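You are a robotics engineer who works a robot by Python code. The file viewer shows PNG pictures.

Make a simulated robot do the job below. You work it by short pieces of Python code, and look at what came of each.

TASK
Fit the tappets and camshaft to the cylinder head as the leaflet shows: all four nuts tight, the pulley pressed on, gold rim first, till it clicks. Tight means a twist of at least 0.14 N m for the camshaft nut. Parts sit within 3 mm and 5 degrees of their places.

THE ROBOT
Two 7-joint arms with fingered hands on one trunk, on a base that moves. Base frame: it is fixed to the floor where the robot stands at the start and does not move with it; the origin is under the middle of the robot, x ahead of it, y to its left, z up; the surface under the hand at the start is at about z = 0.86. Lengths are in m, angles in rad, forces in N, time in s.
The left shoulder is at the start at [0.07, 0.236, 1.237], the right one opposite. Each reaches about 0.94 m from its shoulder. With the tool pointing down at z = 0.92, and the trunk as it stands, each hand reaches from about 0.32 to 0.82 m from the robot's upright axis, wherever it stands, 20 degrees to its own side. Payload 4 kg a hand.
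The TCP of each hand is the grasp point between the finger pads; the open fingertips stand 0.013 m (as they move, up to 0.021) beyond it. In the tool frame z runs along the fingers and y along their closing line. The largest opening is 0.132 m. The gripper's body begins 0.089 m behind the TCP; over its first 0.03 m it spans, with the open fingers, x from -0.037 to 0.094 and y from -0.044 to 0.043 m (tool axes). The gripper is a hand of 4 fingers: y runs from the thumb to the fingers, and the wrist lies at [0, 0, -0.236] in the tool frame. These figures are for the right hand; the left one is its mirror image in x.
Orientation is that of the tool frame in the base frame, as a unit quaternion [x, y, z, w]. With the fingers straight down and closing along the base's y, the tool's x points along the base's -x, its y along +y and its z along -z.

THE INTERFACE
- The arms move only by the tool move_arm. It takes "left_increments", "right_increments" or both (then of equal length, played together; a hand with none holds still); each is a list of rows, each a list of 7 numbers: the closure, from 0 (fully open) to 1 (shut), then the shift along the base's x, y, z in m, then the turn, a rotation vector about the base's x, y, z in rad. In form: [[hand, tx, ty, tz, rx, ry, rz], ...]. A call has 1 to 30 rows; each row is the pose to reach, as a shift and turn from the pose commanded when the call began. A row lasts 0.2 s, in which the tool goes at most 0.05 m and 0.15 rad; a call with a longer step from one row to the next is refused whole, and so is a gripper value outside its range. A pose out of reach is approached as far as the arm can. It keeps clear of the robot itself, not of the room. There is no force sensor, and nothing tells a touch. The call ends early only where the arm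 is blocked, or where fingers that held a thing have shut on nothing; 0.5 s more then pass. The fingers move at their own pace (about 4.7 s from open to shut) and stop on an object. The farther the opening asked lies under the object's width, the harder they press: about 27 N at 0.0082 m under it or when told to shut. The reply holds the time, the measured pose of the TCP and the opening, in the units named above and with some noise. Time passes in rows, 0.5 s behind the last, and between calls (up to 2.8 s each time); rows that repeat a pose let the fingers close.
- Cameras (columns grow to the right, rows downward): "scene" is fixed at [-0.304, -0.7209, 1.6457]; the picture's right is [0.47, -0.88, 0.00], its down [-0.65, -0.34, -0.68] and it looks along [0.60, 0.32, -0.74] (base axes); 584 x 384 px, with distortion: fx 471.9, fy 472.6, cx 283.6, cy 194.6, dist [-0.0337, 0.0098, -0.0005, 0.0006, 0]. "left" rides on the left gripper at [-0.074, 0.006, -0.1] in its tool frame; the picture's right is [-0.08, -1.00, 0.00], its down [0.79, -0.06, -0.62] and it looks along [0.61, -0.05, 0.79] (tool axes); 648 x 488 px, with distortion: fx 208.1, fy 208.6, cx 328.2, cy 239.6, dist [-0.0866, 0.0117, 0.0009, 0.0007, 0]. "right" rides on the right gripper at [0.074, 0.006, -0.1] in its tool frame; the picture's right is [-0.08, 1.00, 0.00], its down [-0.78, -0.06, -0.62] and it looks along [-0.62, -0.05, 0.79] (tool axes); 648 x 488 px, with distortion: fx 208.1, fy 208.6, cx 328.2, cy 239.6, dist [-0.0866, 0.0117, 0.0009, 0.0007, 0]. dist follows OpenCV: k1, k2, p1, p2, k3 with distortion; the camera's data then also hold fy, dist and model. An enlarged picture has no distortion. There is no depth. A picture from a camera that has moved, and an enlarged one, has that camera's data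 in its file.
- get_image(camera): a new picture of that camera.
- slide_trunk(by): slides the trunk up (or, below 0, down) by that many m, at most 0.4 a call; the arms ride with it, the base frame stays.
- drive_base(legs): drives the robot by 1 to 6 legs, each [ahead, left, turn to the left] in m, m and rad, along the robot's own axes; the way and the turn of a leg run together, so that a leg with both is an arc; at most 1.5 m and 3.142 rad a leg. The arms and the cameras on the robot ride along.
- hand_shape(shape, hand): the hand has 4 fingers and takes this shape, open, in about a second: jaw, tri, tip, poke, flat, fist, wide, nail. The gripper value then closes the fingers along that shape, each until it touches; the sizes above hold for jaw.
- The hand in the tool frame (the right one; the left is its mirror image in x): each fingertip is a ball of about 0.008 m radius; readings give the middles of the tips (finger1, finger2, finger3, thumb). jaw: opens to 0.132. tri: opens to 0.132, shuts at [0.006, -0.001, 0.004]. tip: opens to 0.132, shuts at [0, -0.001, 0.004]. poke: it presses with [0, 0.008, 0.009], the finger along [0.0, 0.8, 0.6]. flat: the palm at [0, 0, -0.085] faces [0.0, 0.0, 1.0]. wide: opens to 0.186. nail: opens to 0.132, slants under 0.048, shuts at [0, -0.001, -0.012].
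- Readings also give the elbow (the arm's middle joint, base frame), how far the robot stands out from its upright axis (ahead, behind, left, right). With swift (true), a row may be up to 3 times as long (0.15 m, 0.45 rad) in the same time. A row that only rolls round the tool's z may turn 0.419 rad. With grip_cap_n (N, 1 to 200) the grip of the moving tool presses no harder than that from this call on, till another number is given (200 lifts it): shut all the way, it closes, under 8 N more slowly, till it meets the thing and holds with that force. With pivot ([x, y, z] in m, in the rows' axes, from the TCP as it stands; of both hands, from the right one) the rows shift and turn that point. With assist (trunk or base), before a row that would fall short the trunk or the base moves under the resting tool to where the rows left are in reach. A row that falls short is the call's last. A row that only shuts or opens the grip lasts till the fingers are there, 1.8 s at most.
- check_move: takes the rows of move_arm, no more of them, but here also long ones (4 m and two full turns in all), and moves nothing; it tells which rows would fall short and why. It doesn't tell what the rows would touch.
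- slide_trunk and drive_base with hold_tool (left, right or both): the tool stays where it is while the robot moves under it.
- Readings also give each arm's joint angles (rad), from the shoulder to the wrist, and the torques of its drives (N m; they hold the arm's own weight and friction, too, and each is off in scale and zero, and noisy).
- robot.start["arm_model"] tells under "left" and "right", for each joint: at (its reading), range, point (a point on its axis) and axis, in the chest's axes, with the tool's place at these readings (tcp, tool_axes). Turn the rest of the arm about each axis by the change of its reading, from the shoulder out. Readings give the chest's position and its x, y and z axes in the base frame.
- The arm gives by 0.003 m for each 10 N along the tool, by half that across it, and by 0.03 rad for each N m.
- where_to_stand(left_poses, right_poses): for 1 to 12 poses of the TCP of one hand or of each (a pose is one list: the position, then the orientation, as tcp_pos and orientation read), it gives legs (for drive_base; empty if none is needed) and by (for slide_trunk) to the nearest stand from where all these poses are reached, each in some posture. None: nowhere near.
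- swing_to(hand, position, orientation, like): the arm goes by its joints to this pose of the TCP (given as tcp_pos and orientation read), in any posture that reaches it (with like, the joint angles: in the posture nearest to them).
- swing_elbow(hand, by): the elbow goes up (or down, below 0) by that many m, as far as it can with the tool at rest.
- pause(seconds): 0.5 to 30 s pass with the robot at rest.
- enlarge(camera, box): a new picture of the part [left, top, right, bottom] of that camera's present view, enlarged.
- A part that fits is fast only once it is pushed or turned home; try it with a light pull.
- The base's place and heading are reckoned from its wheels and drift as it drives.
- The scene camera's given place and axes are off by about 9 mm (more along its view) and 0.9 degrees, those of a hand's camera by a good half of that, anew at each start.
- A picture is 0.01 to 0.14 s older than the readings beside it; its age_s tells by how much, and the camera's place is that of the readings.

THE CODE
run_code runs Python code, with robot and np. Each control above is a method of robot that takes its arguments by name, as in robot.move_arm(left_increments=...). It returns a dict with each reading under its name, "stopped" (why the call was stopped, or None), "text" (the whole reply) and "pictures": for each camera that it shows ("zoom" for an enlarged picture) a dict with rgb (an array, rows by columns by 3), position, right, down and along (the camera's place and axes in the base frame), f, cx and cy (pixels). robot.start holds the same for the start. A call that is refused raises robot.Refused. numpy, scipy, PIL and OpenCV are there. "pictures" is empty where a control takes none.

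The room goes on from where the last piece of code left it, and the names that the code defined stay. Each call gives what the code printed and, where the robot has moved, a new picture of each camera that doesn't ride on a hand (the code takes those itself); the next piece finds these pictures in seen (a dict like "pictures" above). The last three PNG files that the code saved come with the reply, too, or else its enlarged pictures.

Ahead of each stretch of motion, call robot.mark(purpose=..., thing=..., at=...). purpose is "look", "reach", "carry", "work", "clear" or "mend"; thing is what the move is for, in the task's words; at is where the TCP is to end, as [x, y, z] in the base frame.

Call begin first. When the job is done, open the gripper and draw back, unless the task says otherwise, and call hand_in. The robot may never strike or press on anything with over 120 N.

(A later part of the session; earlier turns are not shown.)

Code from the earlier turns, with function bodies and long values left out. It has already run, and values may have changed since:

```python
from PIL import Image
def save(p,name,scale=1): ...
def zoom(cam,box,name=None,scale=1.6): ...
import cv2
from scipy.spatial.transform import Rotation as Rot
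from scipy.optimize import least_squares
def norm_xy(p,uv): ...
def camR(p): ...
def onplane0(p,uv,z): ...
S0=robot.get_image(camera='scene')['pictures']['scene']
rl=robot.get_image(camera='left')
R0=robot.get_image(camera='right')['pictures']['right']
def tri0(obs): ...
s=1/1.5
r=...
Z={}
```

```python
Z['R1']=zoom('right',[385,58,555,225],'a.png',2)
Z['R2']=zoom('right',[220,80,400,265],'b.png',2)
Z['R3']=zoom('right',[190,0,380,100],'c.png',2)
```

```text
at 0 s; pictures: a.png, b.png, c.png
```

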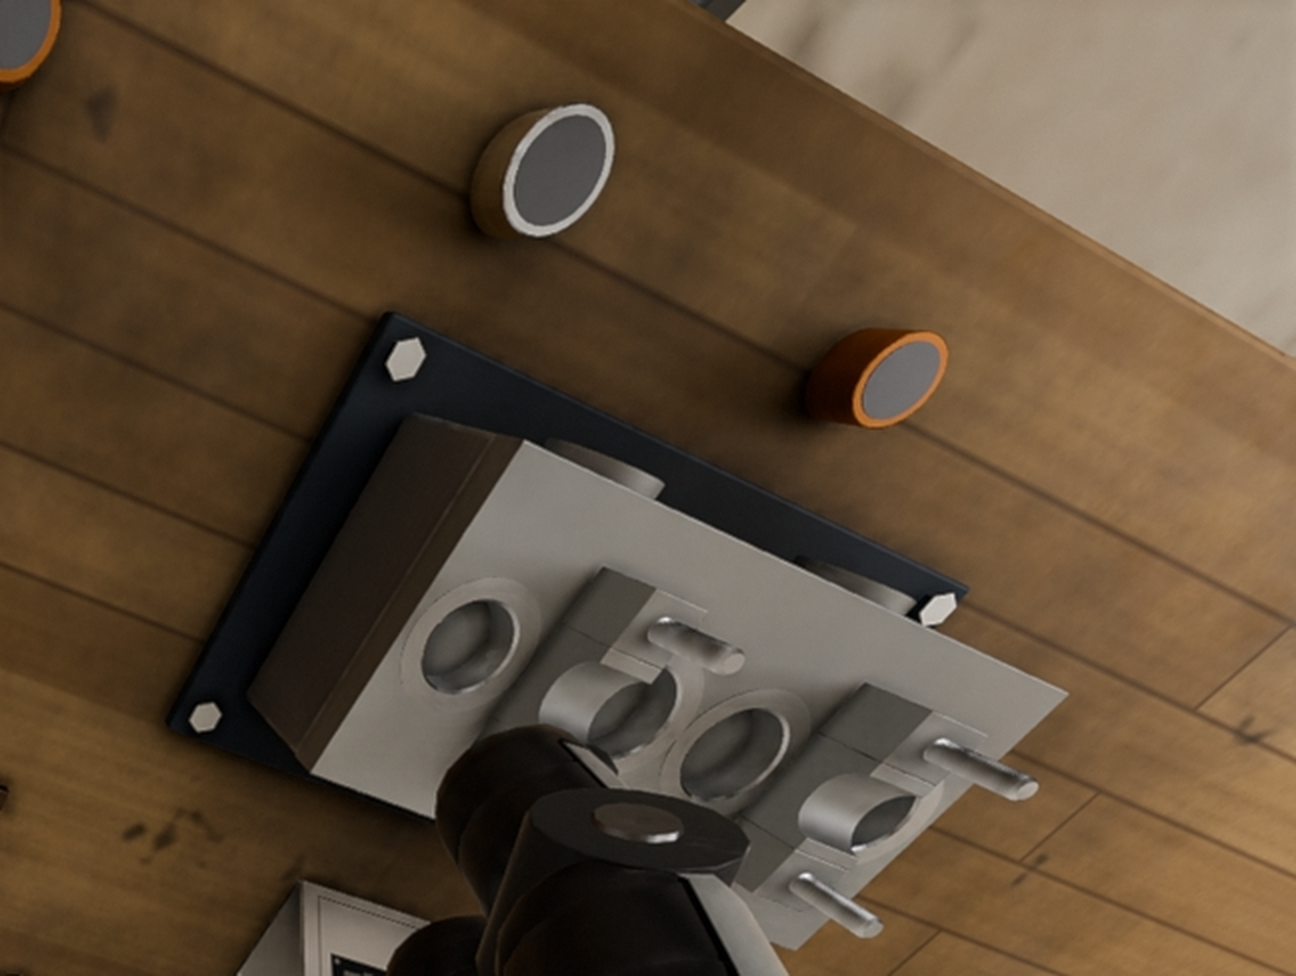

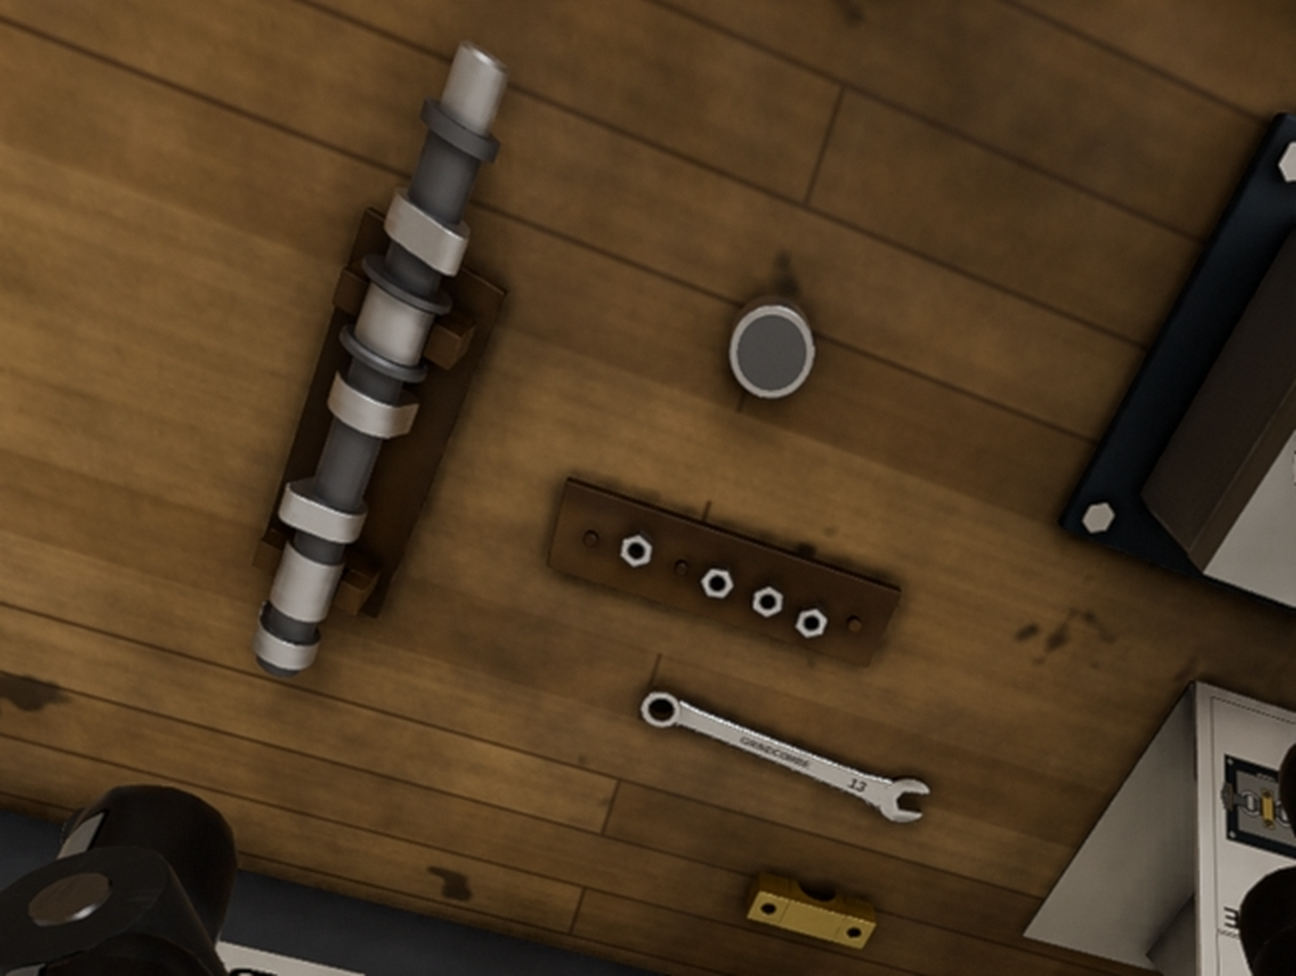

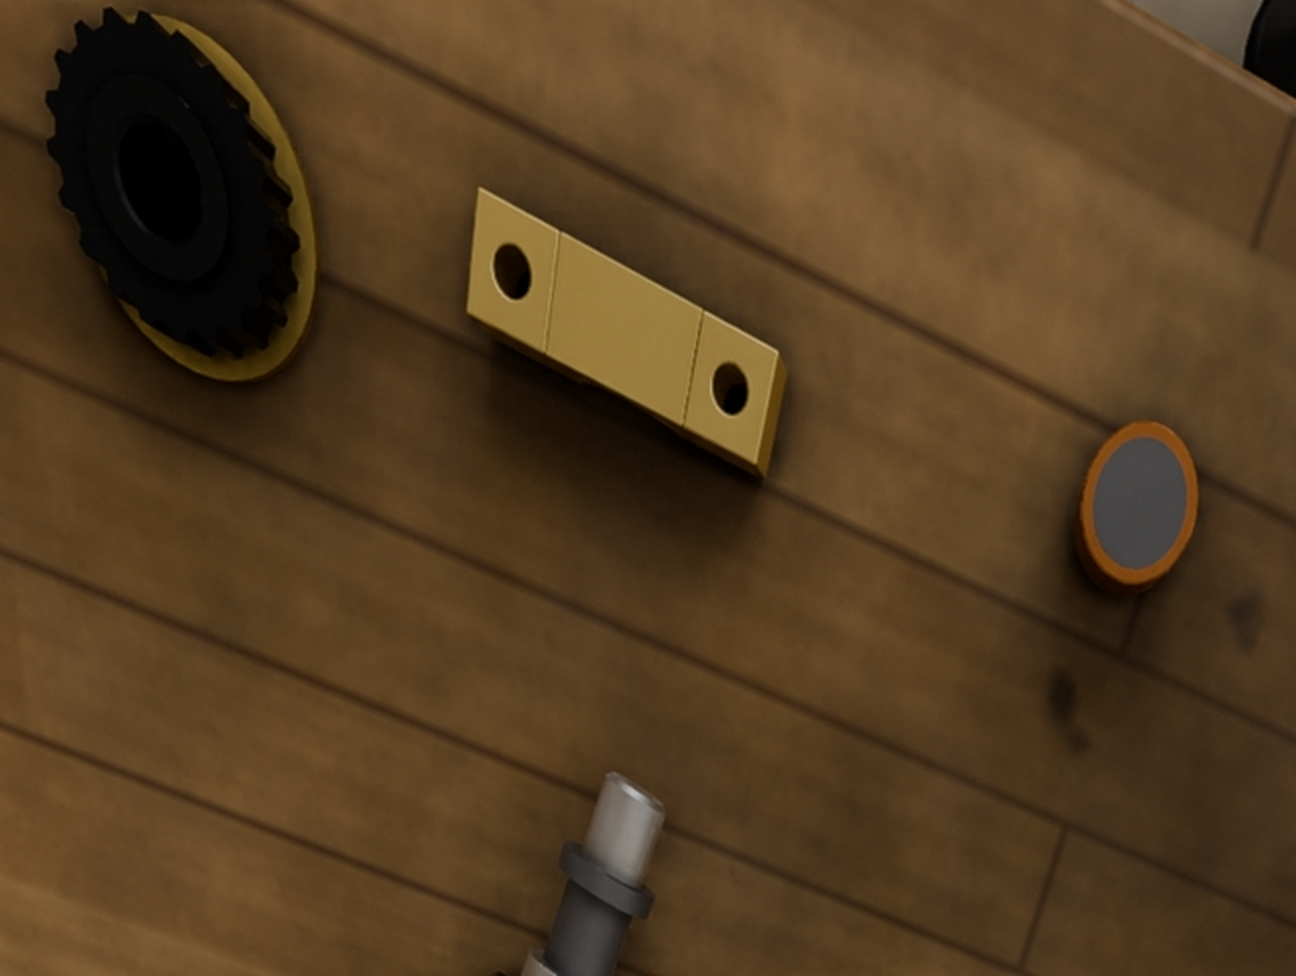

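```python
Z['S1']=zoom('scene',[150,78,290,218],'a.png',2)
Z['S2']=zoom('scene',[305,110,415,230],'b.png',2)
Z['S3']=zoom('scene',[245,240,400,370],'c.png',2)
```

```text
at 0 s; pictures: a.png, b.png, c.png
```

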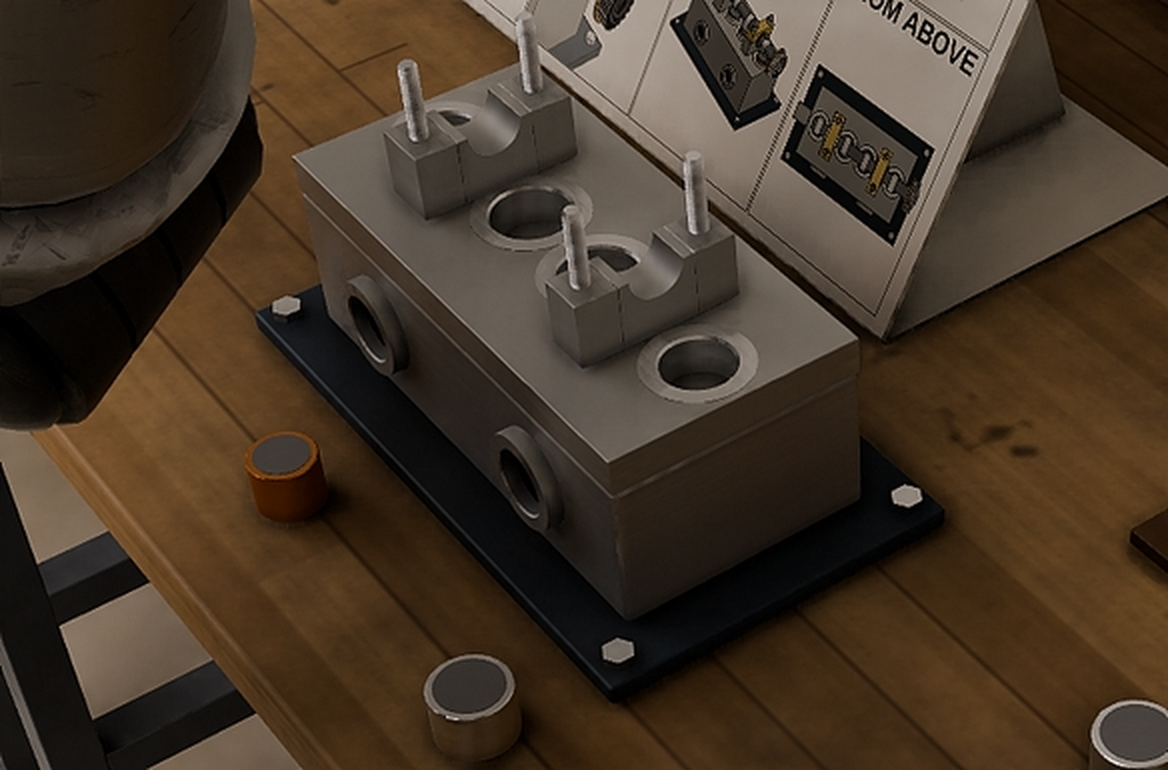

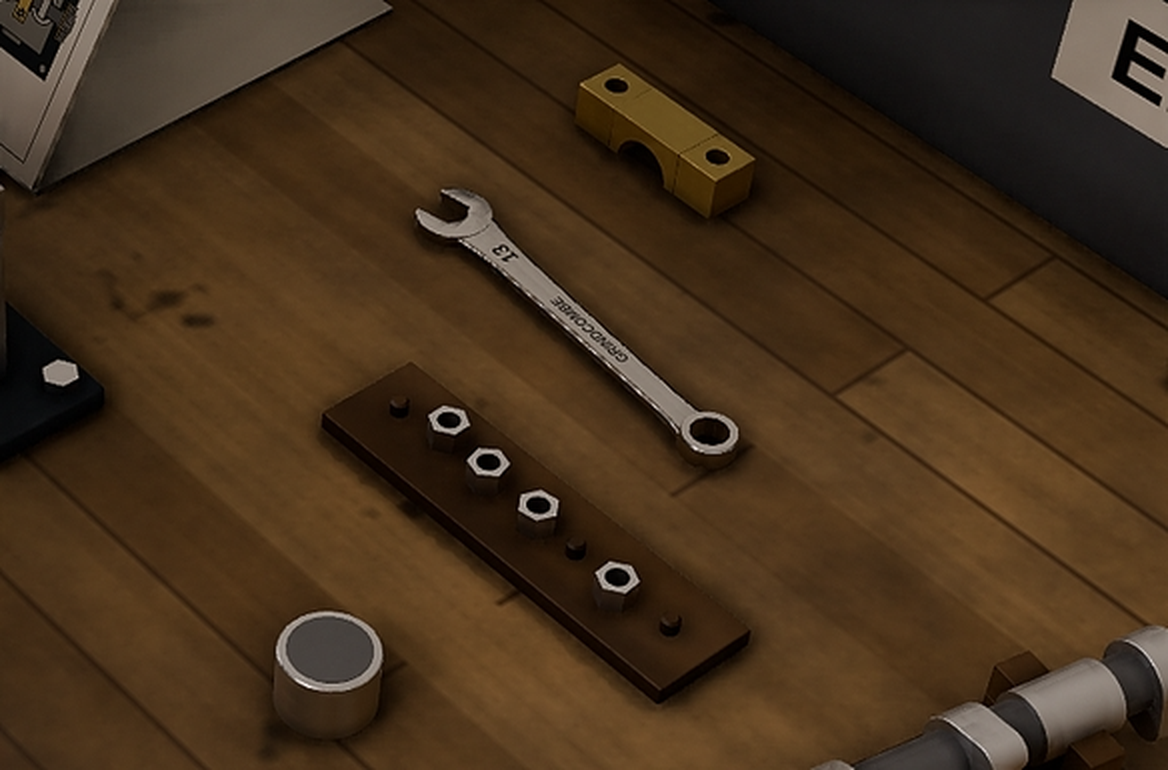

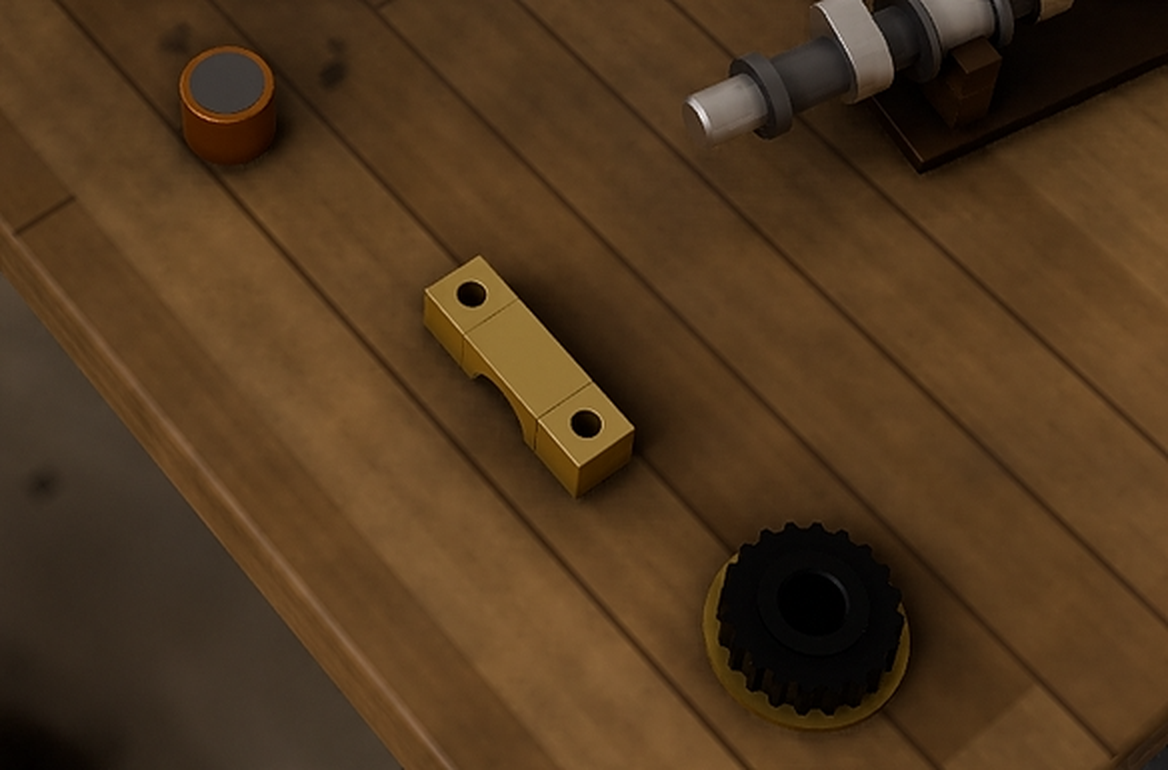

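```python
VIEWS={}  # view id -> (cam,pos,R)
OBS=[]    # (view id, name, nx, ny, sigma)
def orth(R):
    u,s,v=np.linalg.svd(R); return u@v
def vid(cam,p):
    k=(cam,)+tuple(np.round(p['position'],5))+tuple(np.round(p['along'],4))
    if k not in VIEWS: VIEWS[k]=(cam,np.array(p['position'],float),orth(camR(p)))
    return k
def addobs(cam,p,d,scale=2,sig=1.0):
    k=vid(cam,p)
    for n,uv in d.items():
        u=(np.array(uv,float)+0.5)/scale-0.5
        xy=norm_xy(p,u)[0]; OBS.append((k,n,xy[0],xy[1],sig/p['f']))
addobs('scene',Z['S1'],dict(boltFP=(286,305),boltFN=(618,650),boltBN=(906,495),cFP=(293,157),cFN=(610,462),cBN=(859,337),sFP=(407,65),sBP=(526,17),sFN=(571,211),sBN=(693,157),cuA=(282,454),stA=(469,684),t_stain=(1023,450),leaf=(885,340),b4=(698,364),b2=(531,213)))
addobs('scene',Z['S2'],dict(boltBN=(60,373),stB=(329,649),capB1=(616,85),capB2=(717,157),nut1=(448,419),nut2=(488,461),nut3=(538,504),nut4=(617,577),ring=(710,431),t_1=(835,394),t_2=(907,350),t_stain=(198,320),t_4=(987,298)))
addobs('scene',Z['S3'],dict(cuB=(227,83),capA1=(471,294),capA2=(586,423),pul=(812,600),t_3=(75,199)))
addobs('right',Z['R1'],dict(boltFP=(938,610),boltFN=(405,359),boltBN=(205,716),cFP=(1068,693),cFN=(525,440),cBN=(311,772),cBP=(795,949),sFP=(1026,790),sBP=(872,929),sFN=(733,662),cuA=(901,379),stA=(559,169),leaf=(301,882),b4=(470,643),b2=(735,752)))
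addobs('right',Z['R2'],dict(boltBN=(1098,517),stB=(772,352),capB1=(853,932),capB2=(768,908),nut1=(811,623),nut2=(767,601),nut3=(717,583),nut4=(636,550),ring=(660,709),t_1=(619,779),t_2=(604,833),t_stain=(1026,632),leaf=(1196,683),t_4=(584,888)))
addobs('right',Z['R3'],dict(cuB=(1140,502),capA1=(730,388),capA2=(511,271),pul=(157,178),t_3=(1254,248)))
addobs('left',Z['L1'],dict(boltFP=(373,671),boltBP=(643,152),cFP=(432,792),cBP=(714,308),sFP=(770,952),sBP=(954,728),cuA=(571,951),b1=(660,626),b3=(1074,850)))
addobs('left',Z['L2'],dict(boltBN=(689,263),cBN=(819,447),sBP=(140,332),stA=(125,802),stB=(1051,588),b3=(277,471)))
addobs('left',Z['L3'],dict(boltBN=(348,476),stB=(538,646),nut1=(683,413),nut2=(704,443),nut3=(733,470),nut4=(771,511),ring=(927,310),t_1=(1092,184),t_2=(1236,74),t_stain=(453,333),leaf=(304,242)))
LEVEL=[['boltFP','boltFN','boltBN','boltBP'],['cFP','cFN','cBN','cBP','b1','b2','b3','b4'],['sFP','sBP','sFN','sBN'],['cuA','cuB'],['stA','stB'],['capA1','capA2','capB1','capB2'],['nut1','nut2','nut3','nut4'],['t_1','t_2','t_3','t_4','t_stain']]
CAL={c:np.zeros(6) for c in ('scene','left','right')}
VD={}; LM={}
def campose(cam,pos,R,vd=None):
    c=CAL[cam]; o=pos+R@c[:3]; Rr=R@Rot.from_rotvec(c[3:]).as_matrix()
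    if vd is not None: o=o+vd[:3]; Rr=Rot.from_rotvec(vd[3:]).as_matrix()@Rr
    return o,Rr
EXTRA=[]
def bundle(verbose=True,vs=(0.0004,0.0015)):
    names=sorted({o[1] for o in OBS}); vk=[k for k in VIEWS if VIEWS[k][0]!='scene' and any(o[0]==k for o in OBS)]
    cams=['scene','left','right']
    for n in names:
        if n not in LM:
            o=[o for o in OBS if o[1]==n][0]; pos,R=campose(*VIEWS[o[0]]); d=R@[o[2],o[3],1]; LM[n]=pos+d*(0.88-pos[2])/d[2]
    x0=np.concatenate([CAL[c] for c in cams]+[VD.get(k,np.zeros(6)) for k in vk]+[LM[n] for n in names])
    allv=list({o[0] for o in OBS}); vi=np.array([allv.index(o[0]) for o in OBS]); ni=np.array([names.index(o[1]) for o in OBS]); xy=np.array([[o[2],o[3]] for o in OBS]); sg=np.array([o[4] for o in OBS])
    def unpack(x):
        for i,c in enumerate(cams): CAL[c]=x[6*i:6*i+6].copy()
        for i,k in enumerate(vk): VD[k]=x[18+6*i:24+6*i].copy()
        P=x[18+6*len(vk):].reshape(-1,3)
        for i,n in enumerate(names): LM[n]=P[i].copy()
        return P
    def f(x):
        P=unpack(x)
        ps=[campose(*VIEWS[k],VD.get(k)) for k in allv]
        O=np.array([p[0] for p in ps])[vi]; R=np.array([p[1] for p in ps])[vi]
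        q=np.einsum('nji,nj->ni',R,P[ni]-O)
        r=[((q[:,:2]/q[:,2:]-xy)/sg[:,None]).ravel()]
        r.append(CAL['scene']/np.array([.007,.007,.012,.01,.01,.01]))
        for c in ('left','right'): r.append(CAL[c]/np.array([.004,.004,.006,.006,.006,.006]))
        for k in vk: r.append(VD[k]/np.array([vs[0]]*3+[vs[1]]*3))
        for g in LEVEL:
            z=np.array([LM[n][2] for n in g if n in names])
            if len(z)>1: r.append((z-z.mean())/0.0002)
        for e in EXTRA: r.append(np.atleast_1d(e()))
        return np.concatenate(r)
    s=least_squares(f,x0,x_scale=0.001,loss='soft_l1',f_scale=2.0); r=f(s.x)
    cov=np.linalg.pinv(s.jac.T@s.jac); sd=np.sqrt(np.diag(cov))
    e=r[:2*len(OBS)].reshape(-1,2)
    print('rms',e.std())
    for o,ee in zip(OBS,e):
        if np.abs(ee).max()>2: print('  big',o[0][:4],o[1],ee)
    for i,c in enumerate(cams): print(c,CAL[c],'sd',sd[6*i:6*i+6])
    if verbose:
        for i,n in enumerate(names):
            if verbose is True or n in verbose: print(n,LM[n],sd[18+6*len(vk)+3*i:][:3])
bundle()
```

```text
rms 0.3433583431268111
scene [-0.0004 -0.0024  0.0091  0.0134 -0.0066 -0.005 ] sd [0.0041 0.0044 0.0079 0.0026 0.0032 0.0031]
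left [-0.0021  0.0001  0.0012 -0.0051 -0.0108  0.0006] sd [0.0037 0.0035 0.0037 0.0041 0.0037 0.0034]
right [-0.0029  0.0001 -0.0012  0.0097 -0.0032 -0.0036] sd [0.0033 0.0031 0.0037 0.0033 0.0033 0.0035]
b1 [ 0.4417 -0.0675  0.9579] [0.0035 0.0035 0.0043]
b2 [ 0.4104 -0.1344  0.9579] [0.0035 0.0033 0.0043]
b3 [ 0.3911 -0.1836  0.9579] [0.0034 0.0031 0.0043]
b4 [ 0.3599 -0.2506  0.9579] [0.0033 0.003  0.0043]
boltBN [ 0.4128 -0.3173  0.8713] [0.0035 0.0031 0.0048]
boltBP [ 0.5252 -0.0594  0.8713] [0.0039 0.0036 0.0048]
boltFN [ 0.2768 -0.2582  0.8713] [0.0034 0.003  0.0048]
boltFP [ 0.3887 -0.0002  0.8713] [0.0036 0.0039 0.0048]
cBN [ 0.406  -0.2996  0.9579] [0.0034 0.003  0.0043]
cBP [ 0.5072 -0.0667  0.9579] [0.0037 0.0035 0.0043]
cFN [ 0.2944 -0.2513  0.9579] [0.0033 0.003  0.0043]
cFP [ 0.3953 -0.0184  0.9579] [0.0035 0.0037 0.0043]
capA1 [ 0.1404 -0.5211  0.8755] [0.0039 0.0037 0.0048]
capA2 [ 0.1161 -0.5729  0.8755] [0.004  0.004  0.0048]
capB1 [ 0.6648 -0.4364  0.8755] [0.0051 0.0037 0.0048]
capB2 [ 0.641  -0.4884  0.8755] [0.0049 0.0039 0.0048]
cuA [ 0.2972 -0.0719  0.8816] [0.0035 0.0035 0.0048]
cuB [ 0.171  -0.4134  0.8816] [0.0037 0.0032 0.0048]
leaf [ 0.5106 -0.251   0.8609] [0.0038 0.0031 0.0049]
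nut1 [ 0.4555 -0.4545  0.8741] [0.0037 0.0035 0.0048]
nut2 [ 0.4424 -0.4758  0.874 ] [0.0036 0.0035 0.0048]
nut3 [ 0.431  -0.4999  0.8741] [0.0036 0.0037 0.0048]
nut4 [ 0.4116 -0.5373  0.874 ] [0.0036 0.0038 0.0048]
pul [ 0.0948 -0.6556  0.8762] [0.0042 0.0045 0.0048]
ring [ 0.5043 -0.5379  0.8642] [0.0039 0.0039 0.005 ]
sBN [ 0.4012 -0.2284  1.0258] [0.0035 0.0031 0.0039]
sBP [ 0.4521 -0.1128  1.0258] [0.0034 0.0033 0.0039]
sFN [ 0.3492 -0.2055  1.0258] [0.0032 0.003  0.0039]
sFP [ 0.3994 -0.0899  1.0259] [0.0033 0.0033 0.0039]
stA [ 0.2241 -0.2232  0.8819] [0.0035 0.0031 0.0048]
stB [ 0.328  -0.4667  0.8819] [0.0035 0.0034 0.0048]
t_1 [ 0.5539 -0.57    0.8555] [0.0041 0.0042 0.0049]
t_2 [ 0.5915 -0.586   0.8554] [0.0043 0.0043 0.0049]
t_3 [ 0.1222 -0.3815  0.8554] [0.0039 0.0032 0.0049]
t_4 [ 0.634  -0.6042  0.8554] [0.0047 0.0045 0.0049]
t_stain [ 0.478  -0.3414  0.8554] [0.0037 0.0032 0.0049]
at 0 s; pictures: none, as the robot has not moved
```

```python
def pose_of(cam,p):
    k=vid(cam,p); return campose(*VIEWS[k],VD.get(k))
def proj(cam,p,P,scale=1):
    o,R=pose_of(cam,p); q=(np.array(P,float).reshape(-1,3)-o)@R
    x=q[:,0]/q[:,2]; y=q[:,1]/q[:,2]
    d=p.get('dist')
    if d is not None:
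        r2=x*x+y*y; k=1+d[0]*r2+d[1]*r2*r2
        x,y=x*k+2*d[2]*x*y+d[3]*(r2+2*x*x), y*k+d[2]*(r2+2*y*y)+2*d[3]*x*y
    uv=np.c_[x*p['f']+p['cx'],y*p.get('fy',p['f'])+p['cy']]
    return (uv+0.5)*scale-0.5
def ray(cam,p,uv,scale=2):
    o,R=pose_of(cam,p); n=norm_xy(p,(np.array(uv,float)+0.5)/scale-0.5)[0]; d=R@[n[0],n[1],1]; return o,d/np.linalg.norm(d)
def onz(cam,p,uv,z,scale=2):
    o,d=ray(cam,p,uv,scale); return o+d*(z-o[2])/d[2]
def onpl(cam,p,uv,P0,n,scale=2):
    o,d=ray(cam,p,uv,scale); return o+d*np.dot(np.array(P0)-o,n)/np.dot(d,n)
def tri(obs,scale=2):
    A=np.zeros((3,3));b=np.zeros(3);rays=[]
    for c,p,uv in obs:
        o,d=ray(c,p,uv,scale); M=np.eye(3)-np.outer(d,d);A+=M;b+=M@o;rays.append((o,M))
    x=np.linalg.solve(A,b); return x,[round(float(np.linalg.norm(M@(x-o))),4) for o,M in rays]
def bright(p,name,scale=2,g=0.55):
    a=(255*(p['rgb']/255.)**g).astype(np.uint8); Image.fromarray(a).resize((a.shape[1]*scale,a.shape[0]*scale),Image.LANCZOS).save(name)
Z['S4']=zoom('scene',[330,195,470,280]); bright(Z['S4'],'a.png',g=0.7)
Z['S5']=zoom('scene',[325,318,400,372]); bright(Z['S5'],'b.png',g=0.4)
Z['S6']=zoom('scene',[195,98,275,162]); bright(Z['S6'],'c.png',g=0.7)
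```

```text
at 0 s; pictures: a.png, b.png, c.png
```

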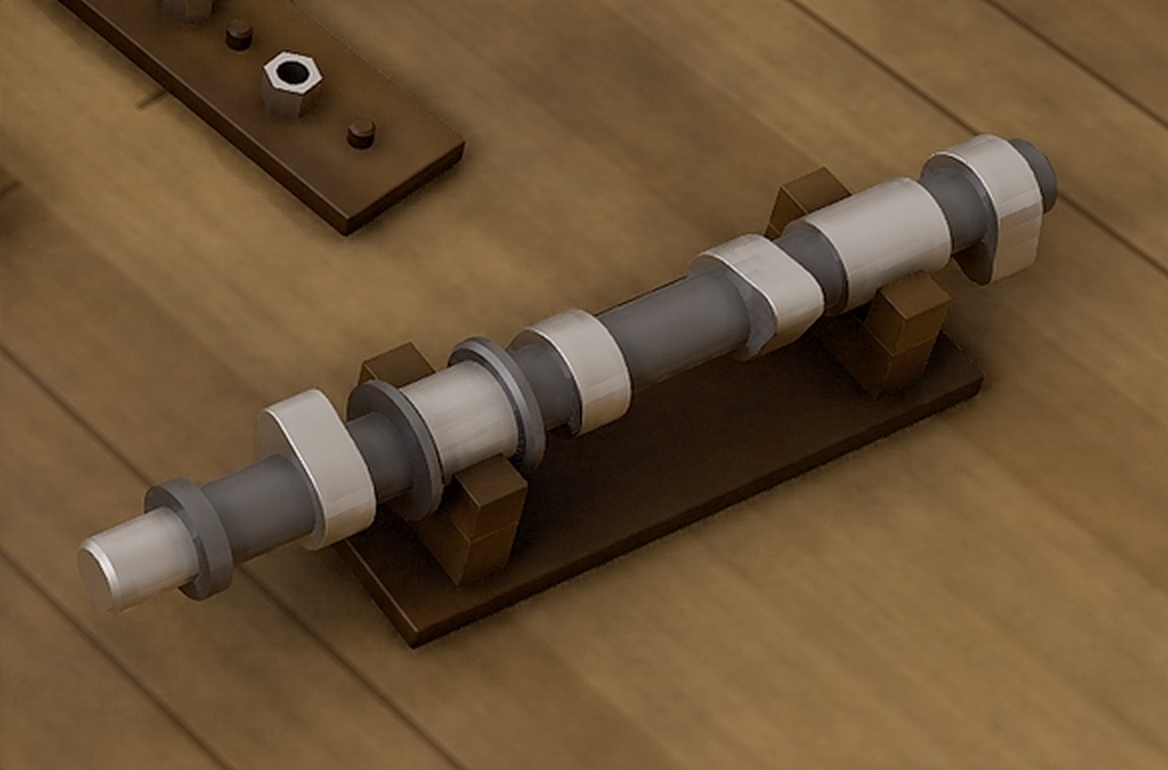

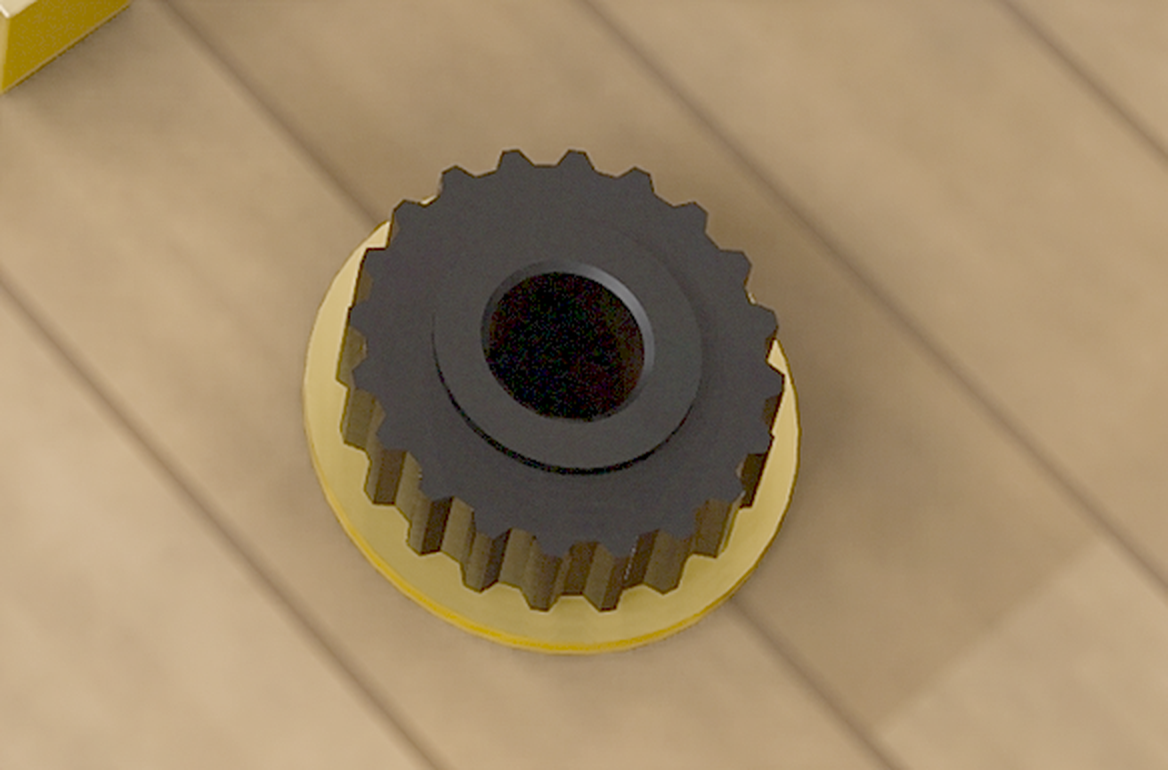

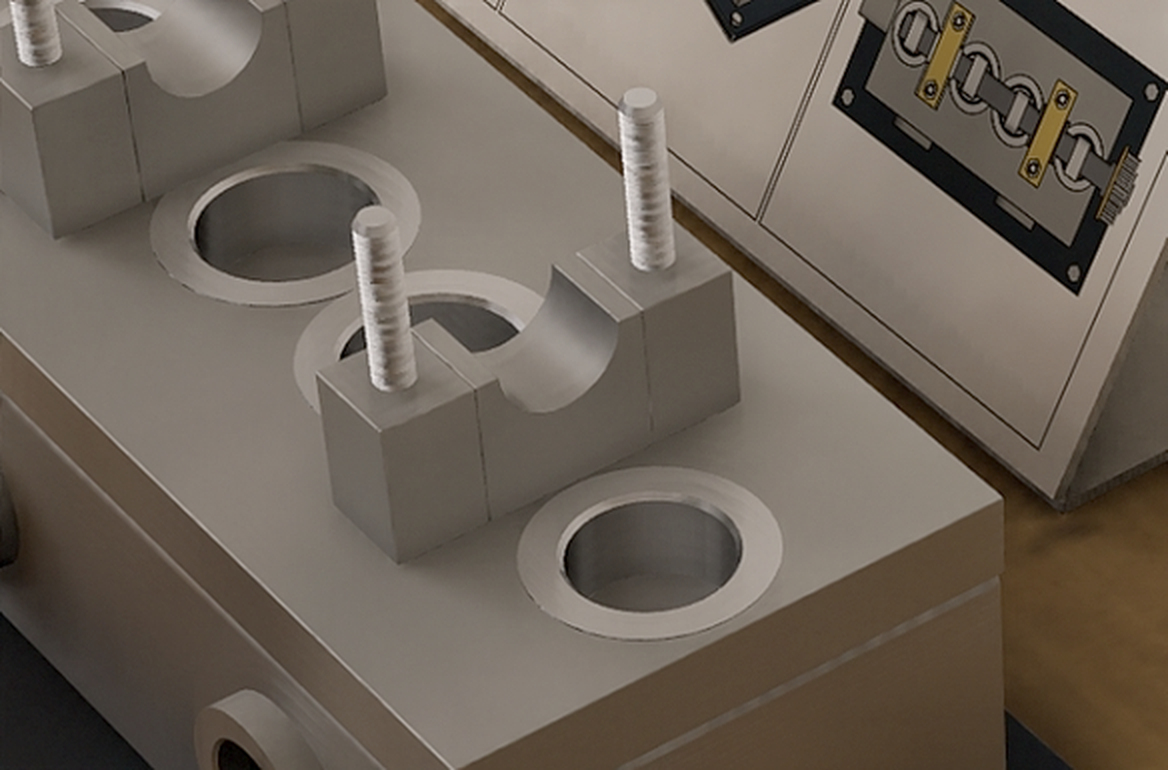

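```python
def headframe():
    global HC,U,V,ZD,ZT
    HC=np.mean([LM[n] for n in ('cFP','cFN','cBN','cBP')],0); U=(LM['cFP']+LM['cBP']-LM['cFN']-LM['cBN']); U[2]=0; U/=np.linalg.norm(U); V=np.array([U[1],-U[0],0]); ZD=HC[2]; ZT=LM['t_1'][2]
headframe(); EZ=np.array([0,0,1.])
def H(u,v,z): return HC+u*U+v*V+z*EZ
def toH(P): d=np.array(P)-HC; return np.array([d@U,d@V,d[2]])
print(HC,U,np.degrees(np.arctan2(U[1],U[0])))
for n in ['b1','b2','b3','b4','sFP','sBP','sFN','sBN','cFP','leaf','cuA','stA','cuB','stB','pul','capA1','capB1']: print(n,toH(LM[n]))
p=Z['S6']
a=onz('scene',p,(399,562),ZD);b=onz('scene',p,(740,400),ZD); print('ped base',toH(a),toH(b))
for uv in [(383,430),(732,272),(499,378),(617,320),(545,412)]: print('ped face',toH(onpl('scene',p,uv,a,U)))
zp=onpl('scene',p,(383,430),a,U)[2]; print(toH(onz('scene',p,(317,373),zp)))
def dist(cam,p,a,b,z): return np.linalg.norm(onz(cam,p,a,z)-onz(cam,p,b,z))
print('bore4 inner',dist('scene',p,(565,560),(742,550),ZD),'chamf',dist('scene',p,(557,557),(748,547),ZD),'outer',dist('scene',p,(517,558),(784,548),ZD))
print('bore2 outer',dist('scene',p,(150,232),(422,214),ZD),'ring w',dist('scene',p,(150,232),(196,230),ZD))
print('cu dia',dist('scene',Z['S3'],(179,88),(275,86),LM['cuB'][2]),'st dia',dist('scene',Z['S2'],(275,652),(384,652),LM['stB'][2]))
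print('pul teeth',dist('scene',Z['S5'],(349,320),(783,384),LM['pul'][2]-.001),'rim',dist('scene',Z['S5'],(304,392),(801,432),ZT+.002),'bore',dist('scene',Z['S5'],(486,338),(646,354),LM['pul'][2]-.001),'ch',dist('scene',Z['S5'],(481,334),(655,348),LM['pul'][2]))
print('cap',dist('right',Z['R3'],(481,187),(779,352),LM['capA1'][2]),dist('right',Z['R3'],(481,187),(468,313),LM['capA1'][2]),'hole',dist('scene',Z['S3'],(570,423),(602,423),LM['capA1'][2]))
print('stud',dist('scene',p,(619,108),(664,104),LM['sBN'][2]))
print('nut',dist('scene',Z['S4'],(263,68),(322,74),LM['nut4'][2]),dist('scene',Z['S4'],(277,70),(309,72),LM['nut4'][2]))
print('nose',tri([('scene',Z['S4'],(95,579)),('right',Z['R3'],(636,790)),('left',Z['L2'],(1138,896))]))
print('tail',tri([('scene',Z['S4'],(1030,178)),('right',Z['R2'],(281,660)),('left',Z['L3'],(1245,490))]))
print('collar',tri([('scene',Z['S4'],(395,449)),('right',Z['R2'],(407,284))]),tri([('scene',Z['S4'],(497,404)),('right',Z['R2'],(383,353))]))
print('collar d',dist('right',Z['R2'],(363,264),(451,305),0.905),'journal',dist('right',Z['R2'],(362,305),(428,337),0.905),'shaft',dist('right',Z['R2'],(322,455),(373,476),0.905),'nose',dist('right',Z['R2'],(447,80),(498,106),0.905))
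```

```text
[ 0.4008 -0.159   0.9579] [0.398  0.9174 0.    ] 66.54553785989314
b1 [0.1002 0.0011 0.    ]
b2 [ 0.0264 -0.001   0.    ]
b3 [-0.0264  0.001   0.    ]
b4 [-0.1003 -0.001   0.    ]
sFP [ 0.0629 -0.0287  0.068 ]
sBP [0.0628 0.0287 0.068 ]
sFN [-0.0632 -0.0288  0.068 ]
sBN [-0.0635  0.028   0.068 ]
cFP [ 0.1268 -0.0609 -0.    ]
leaf [-0.0407  0.1374 -0.097 ]
cuA [ 0.0387 -0.1296 -0.0763]
stA [-0.1292 -0.1365 -0.076 ]
cuB [-0.3248 -0.1095 -0.0763]
stB [-0.3112  0.0557 -0.076 ]
pul [-0.5773 -0.083  -0.0817]
capA1 [-0.4358 -0.0947 -0.0824]
capB1 [-0.1494  0.3526 -0.0824]
ped base [-0.0734 -0.0381  0.    ] [-0.0738  0.0383  0.    ]
ped face [-0.0734 -0.0379  0.031 ]
ped face [-0.0734  0.0388  0.0299]
ped face [-0.0734 -0.0129  0.0305]
ped face [-0.0734  0.0131  0.0312]
ped face [-0.0734 -0.0041  0.0182]
[-0.0522 -0.0385  0.031 ]
bore4 inner 0.03258664509367307 chamf 0.03517905825510305 outer 0.04916191986767847
bore2 outer 0.05316282670325369 ring w 0.00897486663405566
cu dia 0.03224317591954673 st dia 0.03638331071966984
pul teeth 0.05282188887965375 rim 0.06144724867785606 bore 0.019466158220009716 ch 0.021160020466569125
cap 0.0765901721474865 0.022326006336734597 hole 0.009830373730857139
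stud 0.008163503728131355
nut 0.01564689532629482 0.00848832138492863
nose (array([ 0.2211, -0.5614,  0.895 ]), [0.0003, 0.0006, 0.0005])
tail (array([ 0.4464, -0.7188,  0.8944]), [0.0014, 0.0016, 0.0006])
collar (array([ 0.2896, -0.609 ,  0.8946]), [0.0001, 0.0001]) (array([ 0.3134, -0.6258,  0.8951]), [0.0003, 0.0003])
collar d 0.03414919363648169 journal 0.02619733624619614 shaft 0.02155937480705563 nose 0.018217316321146017
at 0 s; pictures: none, as the robot has not moved
```

```python
AM=robot.start['arm_model']
def fk(side,q,joints=False):
    m=AM[side]; R=np.eye(3); t=np.zeros(3); pts=[];axs=[]
    for i in range(7):
        a=np.array(m['axis'][i]); a=a/np.linalg.norm(a); p=np.array(m['point'][i])
        pts.append(R@p+t); axs.append(R@a)
        Ri=cv2.Rodrigues(a*(q[i]-m['at'][i]))[0]; t=t+R@(p-Ri@p); R=R@Ri
    P=R@np.array(m['tcp'])+t; Rt=R@orth(np.array(m['tool_axes']).T)
    return (P,Rt,np.array(pts),np.array(axs)) if joints else (P,Rt)
def Rz(d): return Rot.from_euler('z',d,degrees=True).as_matrix()
def down(psi): return Rz(psi)@np.diag([-1.,1,-1])
def quat(R): return Rot.from_matrix(R).as_quat().tolist()
def ik(side,P,R,q0,it=60):
    rg=np.array(AM[side]['range']); q=np.array(q0,float); mid=rg.mean(1); hw=(rg[:,1]-rg[:,0])/2
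    for i in range(it):
        p,r,pts,ax=fk(side,q,True)
        e=np.r_[P-p,0.3*cv2.Rodrigues(R@r.T)[0].ravel()]
        J=np.vstack([np.cross(ax,p-pts).T,0.3*ax.T]); Ji=J.T@np.linalg.inv(J@J.T+1e-4*np.eye(6))
        n=(q-mid)/hw; dq=Ji@e+(np.eye(7)-np.linalg.pinv(J)@J)@(-0.3*n**5)*(i<it-8)
        dq*=min(1,0.4/np.abs(dq).max()); q=np.clip(q+dq,rg[:,0],rg[:,1])
    return q,np.linalg.norm(e)
def best(side,P,R,base=(0,0,0),cz=1.2368,n=6):
    Rb=Rz(base[2]); Pc=Rb.T@(np.array(P)-[base[0],base[1],cz]); Rc=Rb.T@R; rg=np.array(AM[side]['range']); out=None
    rs=np.random.RandomState(0)
    for k in range(n):
        q0=AM[side]['at'] if k==0 else rg[:,0]+(rg[:,1]-rg[:,0])*rs.uniform(.15,.85,7)
        q,e=ik(side,Pc,Rc,q0); mg=np.minimum(q-rg[:,0],rg[:,1]-q).min() if e<1e-3 else -e
        if out is None or mg>out[0]: out=(mg,q)
    return out
PSI=66.55
Rpul_up=np.array([EZ,np.cross(U,EZ),U]).T
poses={'cuA':(LM['cuA'],down(30)),'stA':(LM['stA'],down(30)),'cuB':(LM['cuB'],down(30)),'stB':(LM['stB'],down(30)),'b1':(LM['b1'],down(PSI)),'b1hi':(LM['b1']+[0,0,.11],down(PSI)),'b4':(LM['b4'],down(PSI)),'b4hi':(LM['b4']+[0,0,.11],down(PSI)),'sFN':(LM['sFN']+[0,0,.03],down(0)),'sFP':(LM['sFP']+[0,0,.03],down(0)),'capA':(LM['capA1'],down(-25)),'capB':(LM['capB1'],down(-25)),'cam':([.35,-.65,.895],down(-35)),'pul':(LM['pul'],down(0)),'pulon':(H(-0.16,0,0.031),Rpul_up),'pulpre':(H(-0.22,0,0.031),Rpul_up)}
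for k,(P,R) in poses.items(): print(k,*best('right',P,R,n=3))
print(robot.where_to_stand(right_poses=[list(map(float,poses[k][0]))+quat(poses[k][1]) for k in ['cuA','stA','cuB','b1hi','b4hi','sFN','capA','capB','cam','pul','pulon','pulpre']])['text'])
```

```text
cuA -0.12654146182317494 [-1.1519  2.5656  1.1056  2.4495 -1.0923 -0.0881  1.5302]
stA -0.15992055830122412 [-0.9501  2.4091  0.5735  2.5133 -0.9337 -0.3021  1.2097]
cuB -0.0680857609024391 [ 1.9604  0.1505  2.0035  2.5133  0.9838 -0.2023 -0.0212]
stB 0.32503663042822195 [ 1.9277 -0.0669  2.055   2.1882  0.9994  0.0467  0.5725]
b1 -0.08196066307242009 [-1.1519  2.5656  1.1961  2.03   -1.207   0.2387  0.4598]
b1hi -0.07329169826943108 [-0.9062  2.5656  1.2242  2.0111 -1.2311  0.5213  0.4419]
b4 0.06944092387472578 [-0.6918  2.3477  0.6077  2.4438 -0.9771  0.1895  0.2547]
b4hi 0.08693778542925168 [-0.3721  2.3355  0.6714  2.4263 -1.0816  0.5539  0.2352]
sFN 0.04487973728634875 [-0.5079  2.4019  0.8428  2.4684 -1.049   0.5181  1.5841]
sFP -0.04122844079053206 [-0.8532  2.5656  1.1959  2.1932 -1.1639  0.4987  1.7119]
capA 0.15394838338986006 [ 2.0524  0.4708  1.8826  2.3593  0.8928 -0.0413  0.8333]
capB 0.14762376251196518 [ 1.6032  0.5016 -2.0798  0.5647 -1.3185  0.43    0.5469]
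cam 0.5790308485147488 [-0.1933  1.9866 -0.4586  1.6272 -0.8856  0.374   0.7422]
pul 0.580010055115419 [2.1543 0.7678 1.7446 1.9333 0.8761 0.1894 0.411 ]
pulon 0.34024619722943505 [ 0.6585  1.7682 -1.7438  2.0308  0.6478  1.0107  2.6617]
pulpre 0.25014394213660607 [ 1.7481  2.0713 -2.3155  1.9334 -0.3391  1.2131  2.2414]
legs: [[0.075, -0.15, 0.0]]
by: 0.2
at 0 s; pictures: scene
```

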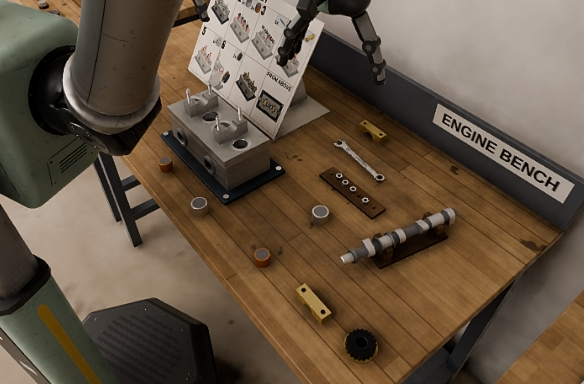

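```python
import time; t0=time.time()
keys=['cuA','stA','cuB','b1hi','sFP','sFN','capA','capB','cam','pul','pulon']
def marg(side,P,R,base,cz,q0=None):
    Rb=Rz(base[2]); Pc=Rb.T@(np.array(P)-[base[0],base[1],cz]); Rc=Rb.T@R; rg=np.array(AM[side]['range'])
    q,e=ik(side,Pc,Rc,AM[side]['at'] if q0 is None else q0,it=35); return (np.minimum(q-rg[:,0],rg[:,1]-q)[:6].min() if e<1e-3 else -e),q
print(keys)
for rise in (0.12,0.2):
  for base in [(0,0,0),(-.1,0,0),(-.1,0,-23),(-.12,-.1,0),(-.12,-.1,-12),(-.12,-.1,-23),(-.18,-.1,0),(-.18,-.2,0),(-.12,-.2,0),(-.06,0.05,-10)]:
    print(rise,base,np.round([marg('right',*poses[k],base,1.2368+rise)[0] for k in keys],2))
print(time.time()-t0)
```

```text
['cuA', 'stA', 'cuB', 'b1hi', 'sFP', 'sFN', 'capA', 'capB', 'cam', 'pul', 'pulon']
0.12 (0, 0, 0) [-0.24 -0.13  0.13 -0.09 -0.06  0.05  0.35 -0.23  0.32  0.6   0.7 ]
0.12 (-0.1, 0, 0) [-0.22 -0.08  0.3  -0.14 -0.09  0.03  0.47 -0.3  -0.02  0.72  0.64]
0.12 (-0.1, 0, -23) [-0.38 -0.21 -0.04 -0.36 -0.31 -0.18 -0.01 -0.56 -0.21  0.04 -0.34]
0.12 (-0.12, -0.1, 0) [-0.32 -0.17 -0.01 -0.26 -0.21 -0.06  0.3  -0.34  0.02  0.52  0.81]
0.12 (-0.12, -0.1, -12) [-0.4  -0.24 -0.05 -0.37 -0.33 -0.18  0.03 -0.49 -0.09  0.41 -0.3 ]
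0.12 (-0.12, -0.1, -23) [-0.48 -0.31 -0.12 -0.46 -0.42 -0.28 -0.04 -0.59 -0.19  0.04 -0.32]
0.12 (-0.18, -0.1, 0) [-0.33 -0.17 -0.01 -0.3  -0.25 -0.09  0.28 -0.37 -0.07  0.63 -0.32]
0.12 (-0.18, -0.2, 0) [-0.43 -0.27 -0.08 -0.4  -0.35 -0.2  -0.01 -0.43 -0.05  0.39 -0.32]
0.12 (-0.12, -0.2, 0) [-0.42 -0.27 -0.1  -0.36 -0.32 -0.17  0.18 -0.37  0.02  0.28  0.71]
0.12 (-0.06, 0.05, -10) [-0.23 -0.08  0.3  -0.16 -0.12 -0.    0.57 -0.35 -0.11  0.65 -0.33]
0.2 (0, 0, 0) [-0.33  0.27  0.34 -0.14 -0.11  0.04  0.54 -0.33  0.45  0.83  0.81]
0.2 (-0.1, 0, 0) [-0.31 -0.2   0.5  -0.18 -0.14 -0.    0.66 -0.38  0.21  0.92 -0.42]
0.2 (-0.1, 0, -23) [-0.45 -0.3  -0.16 -0.4  -0.35 -0.22 -0.14 -0.56 -0.31 -0.15 -0.43]
0.2 (-0.12, -0.1, 0) [-0.39 -0.27  0.33 -0.29 -0.26 -0.11  0.51 -0.42 -0.15  0.7   0.79]
0.2 (-0.12, -0.1, -12) [-0.47 -0.33 -0.18 -0.4  -0.36 -0.22 -0.14 -0.5  -0.21  0.52 -0.41]
0.2 (-0.12, -0.1, -23) [-0.54 -0.39 -0.23 -0.5  -0.45 -0.32 -0.17 -0.64 -0.28 -0.13 -0.43]
0.2 (-0.18, -0.1, 0) [-0.4  -0.26 -0.14 -0.33 -0.29 -0.14  0.42 -0.42 -0.2   0.74 -0.43]
0.2 (-0.18, -0.2, 0) [-0.49 -0.35 -0.2  -0.43 -0.39 -0.24 -0.15 -0.48 -0.17  0.59 -0.43]
0.2 (-0.12, -0.2, 0) [-0.48 -0.35 -0.21 -0.39 -0.36 -0.22  0.39 -0.45 -0.13  0.48 -0.43]
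0.2 (-0.06, 0.05, -10) [-0.32 -0.2   0.44 -0.21 -0.17 -0.02  0.65 -0.42 -0.26  0.72 -0.43]
1.6589012145996094
at 0 s; pictures: none, as the robot has not moved
```

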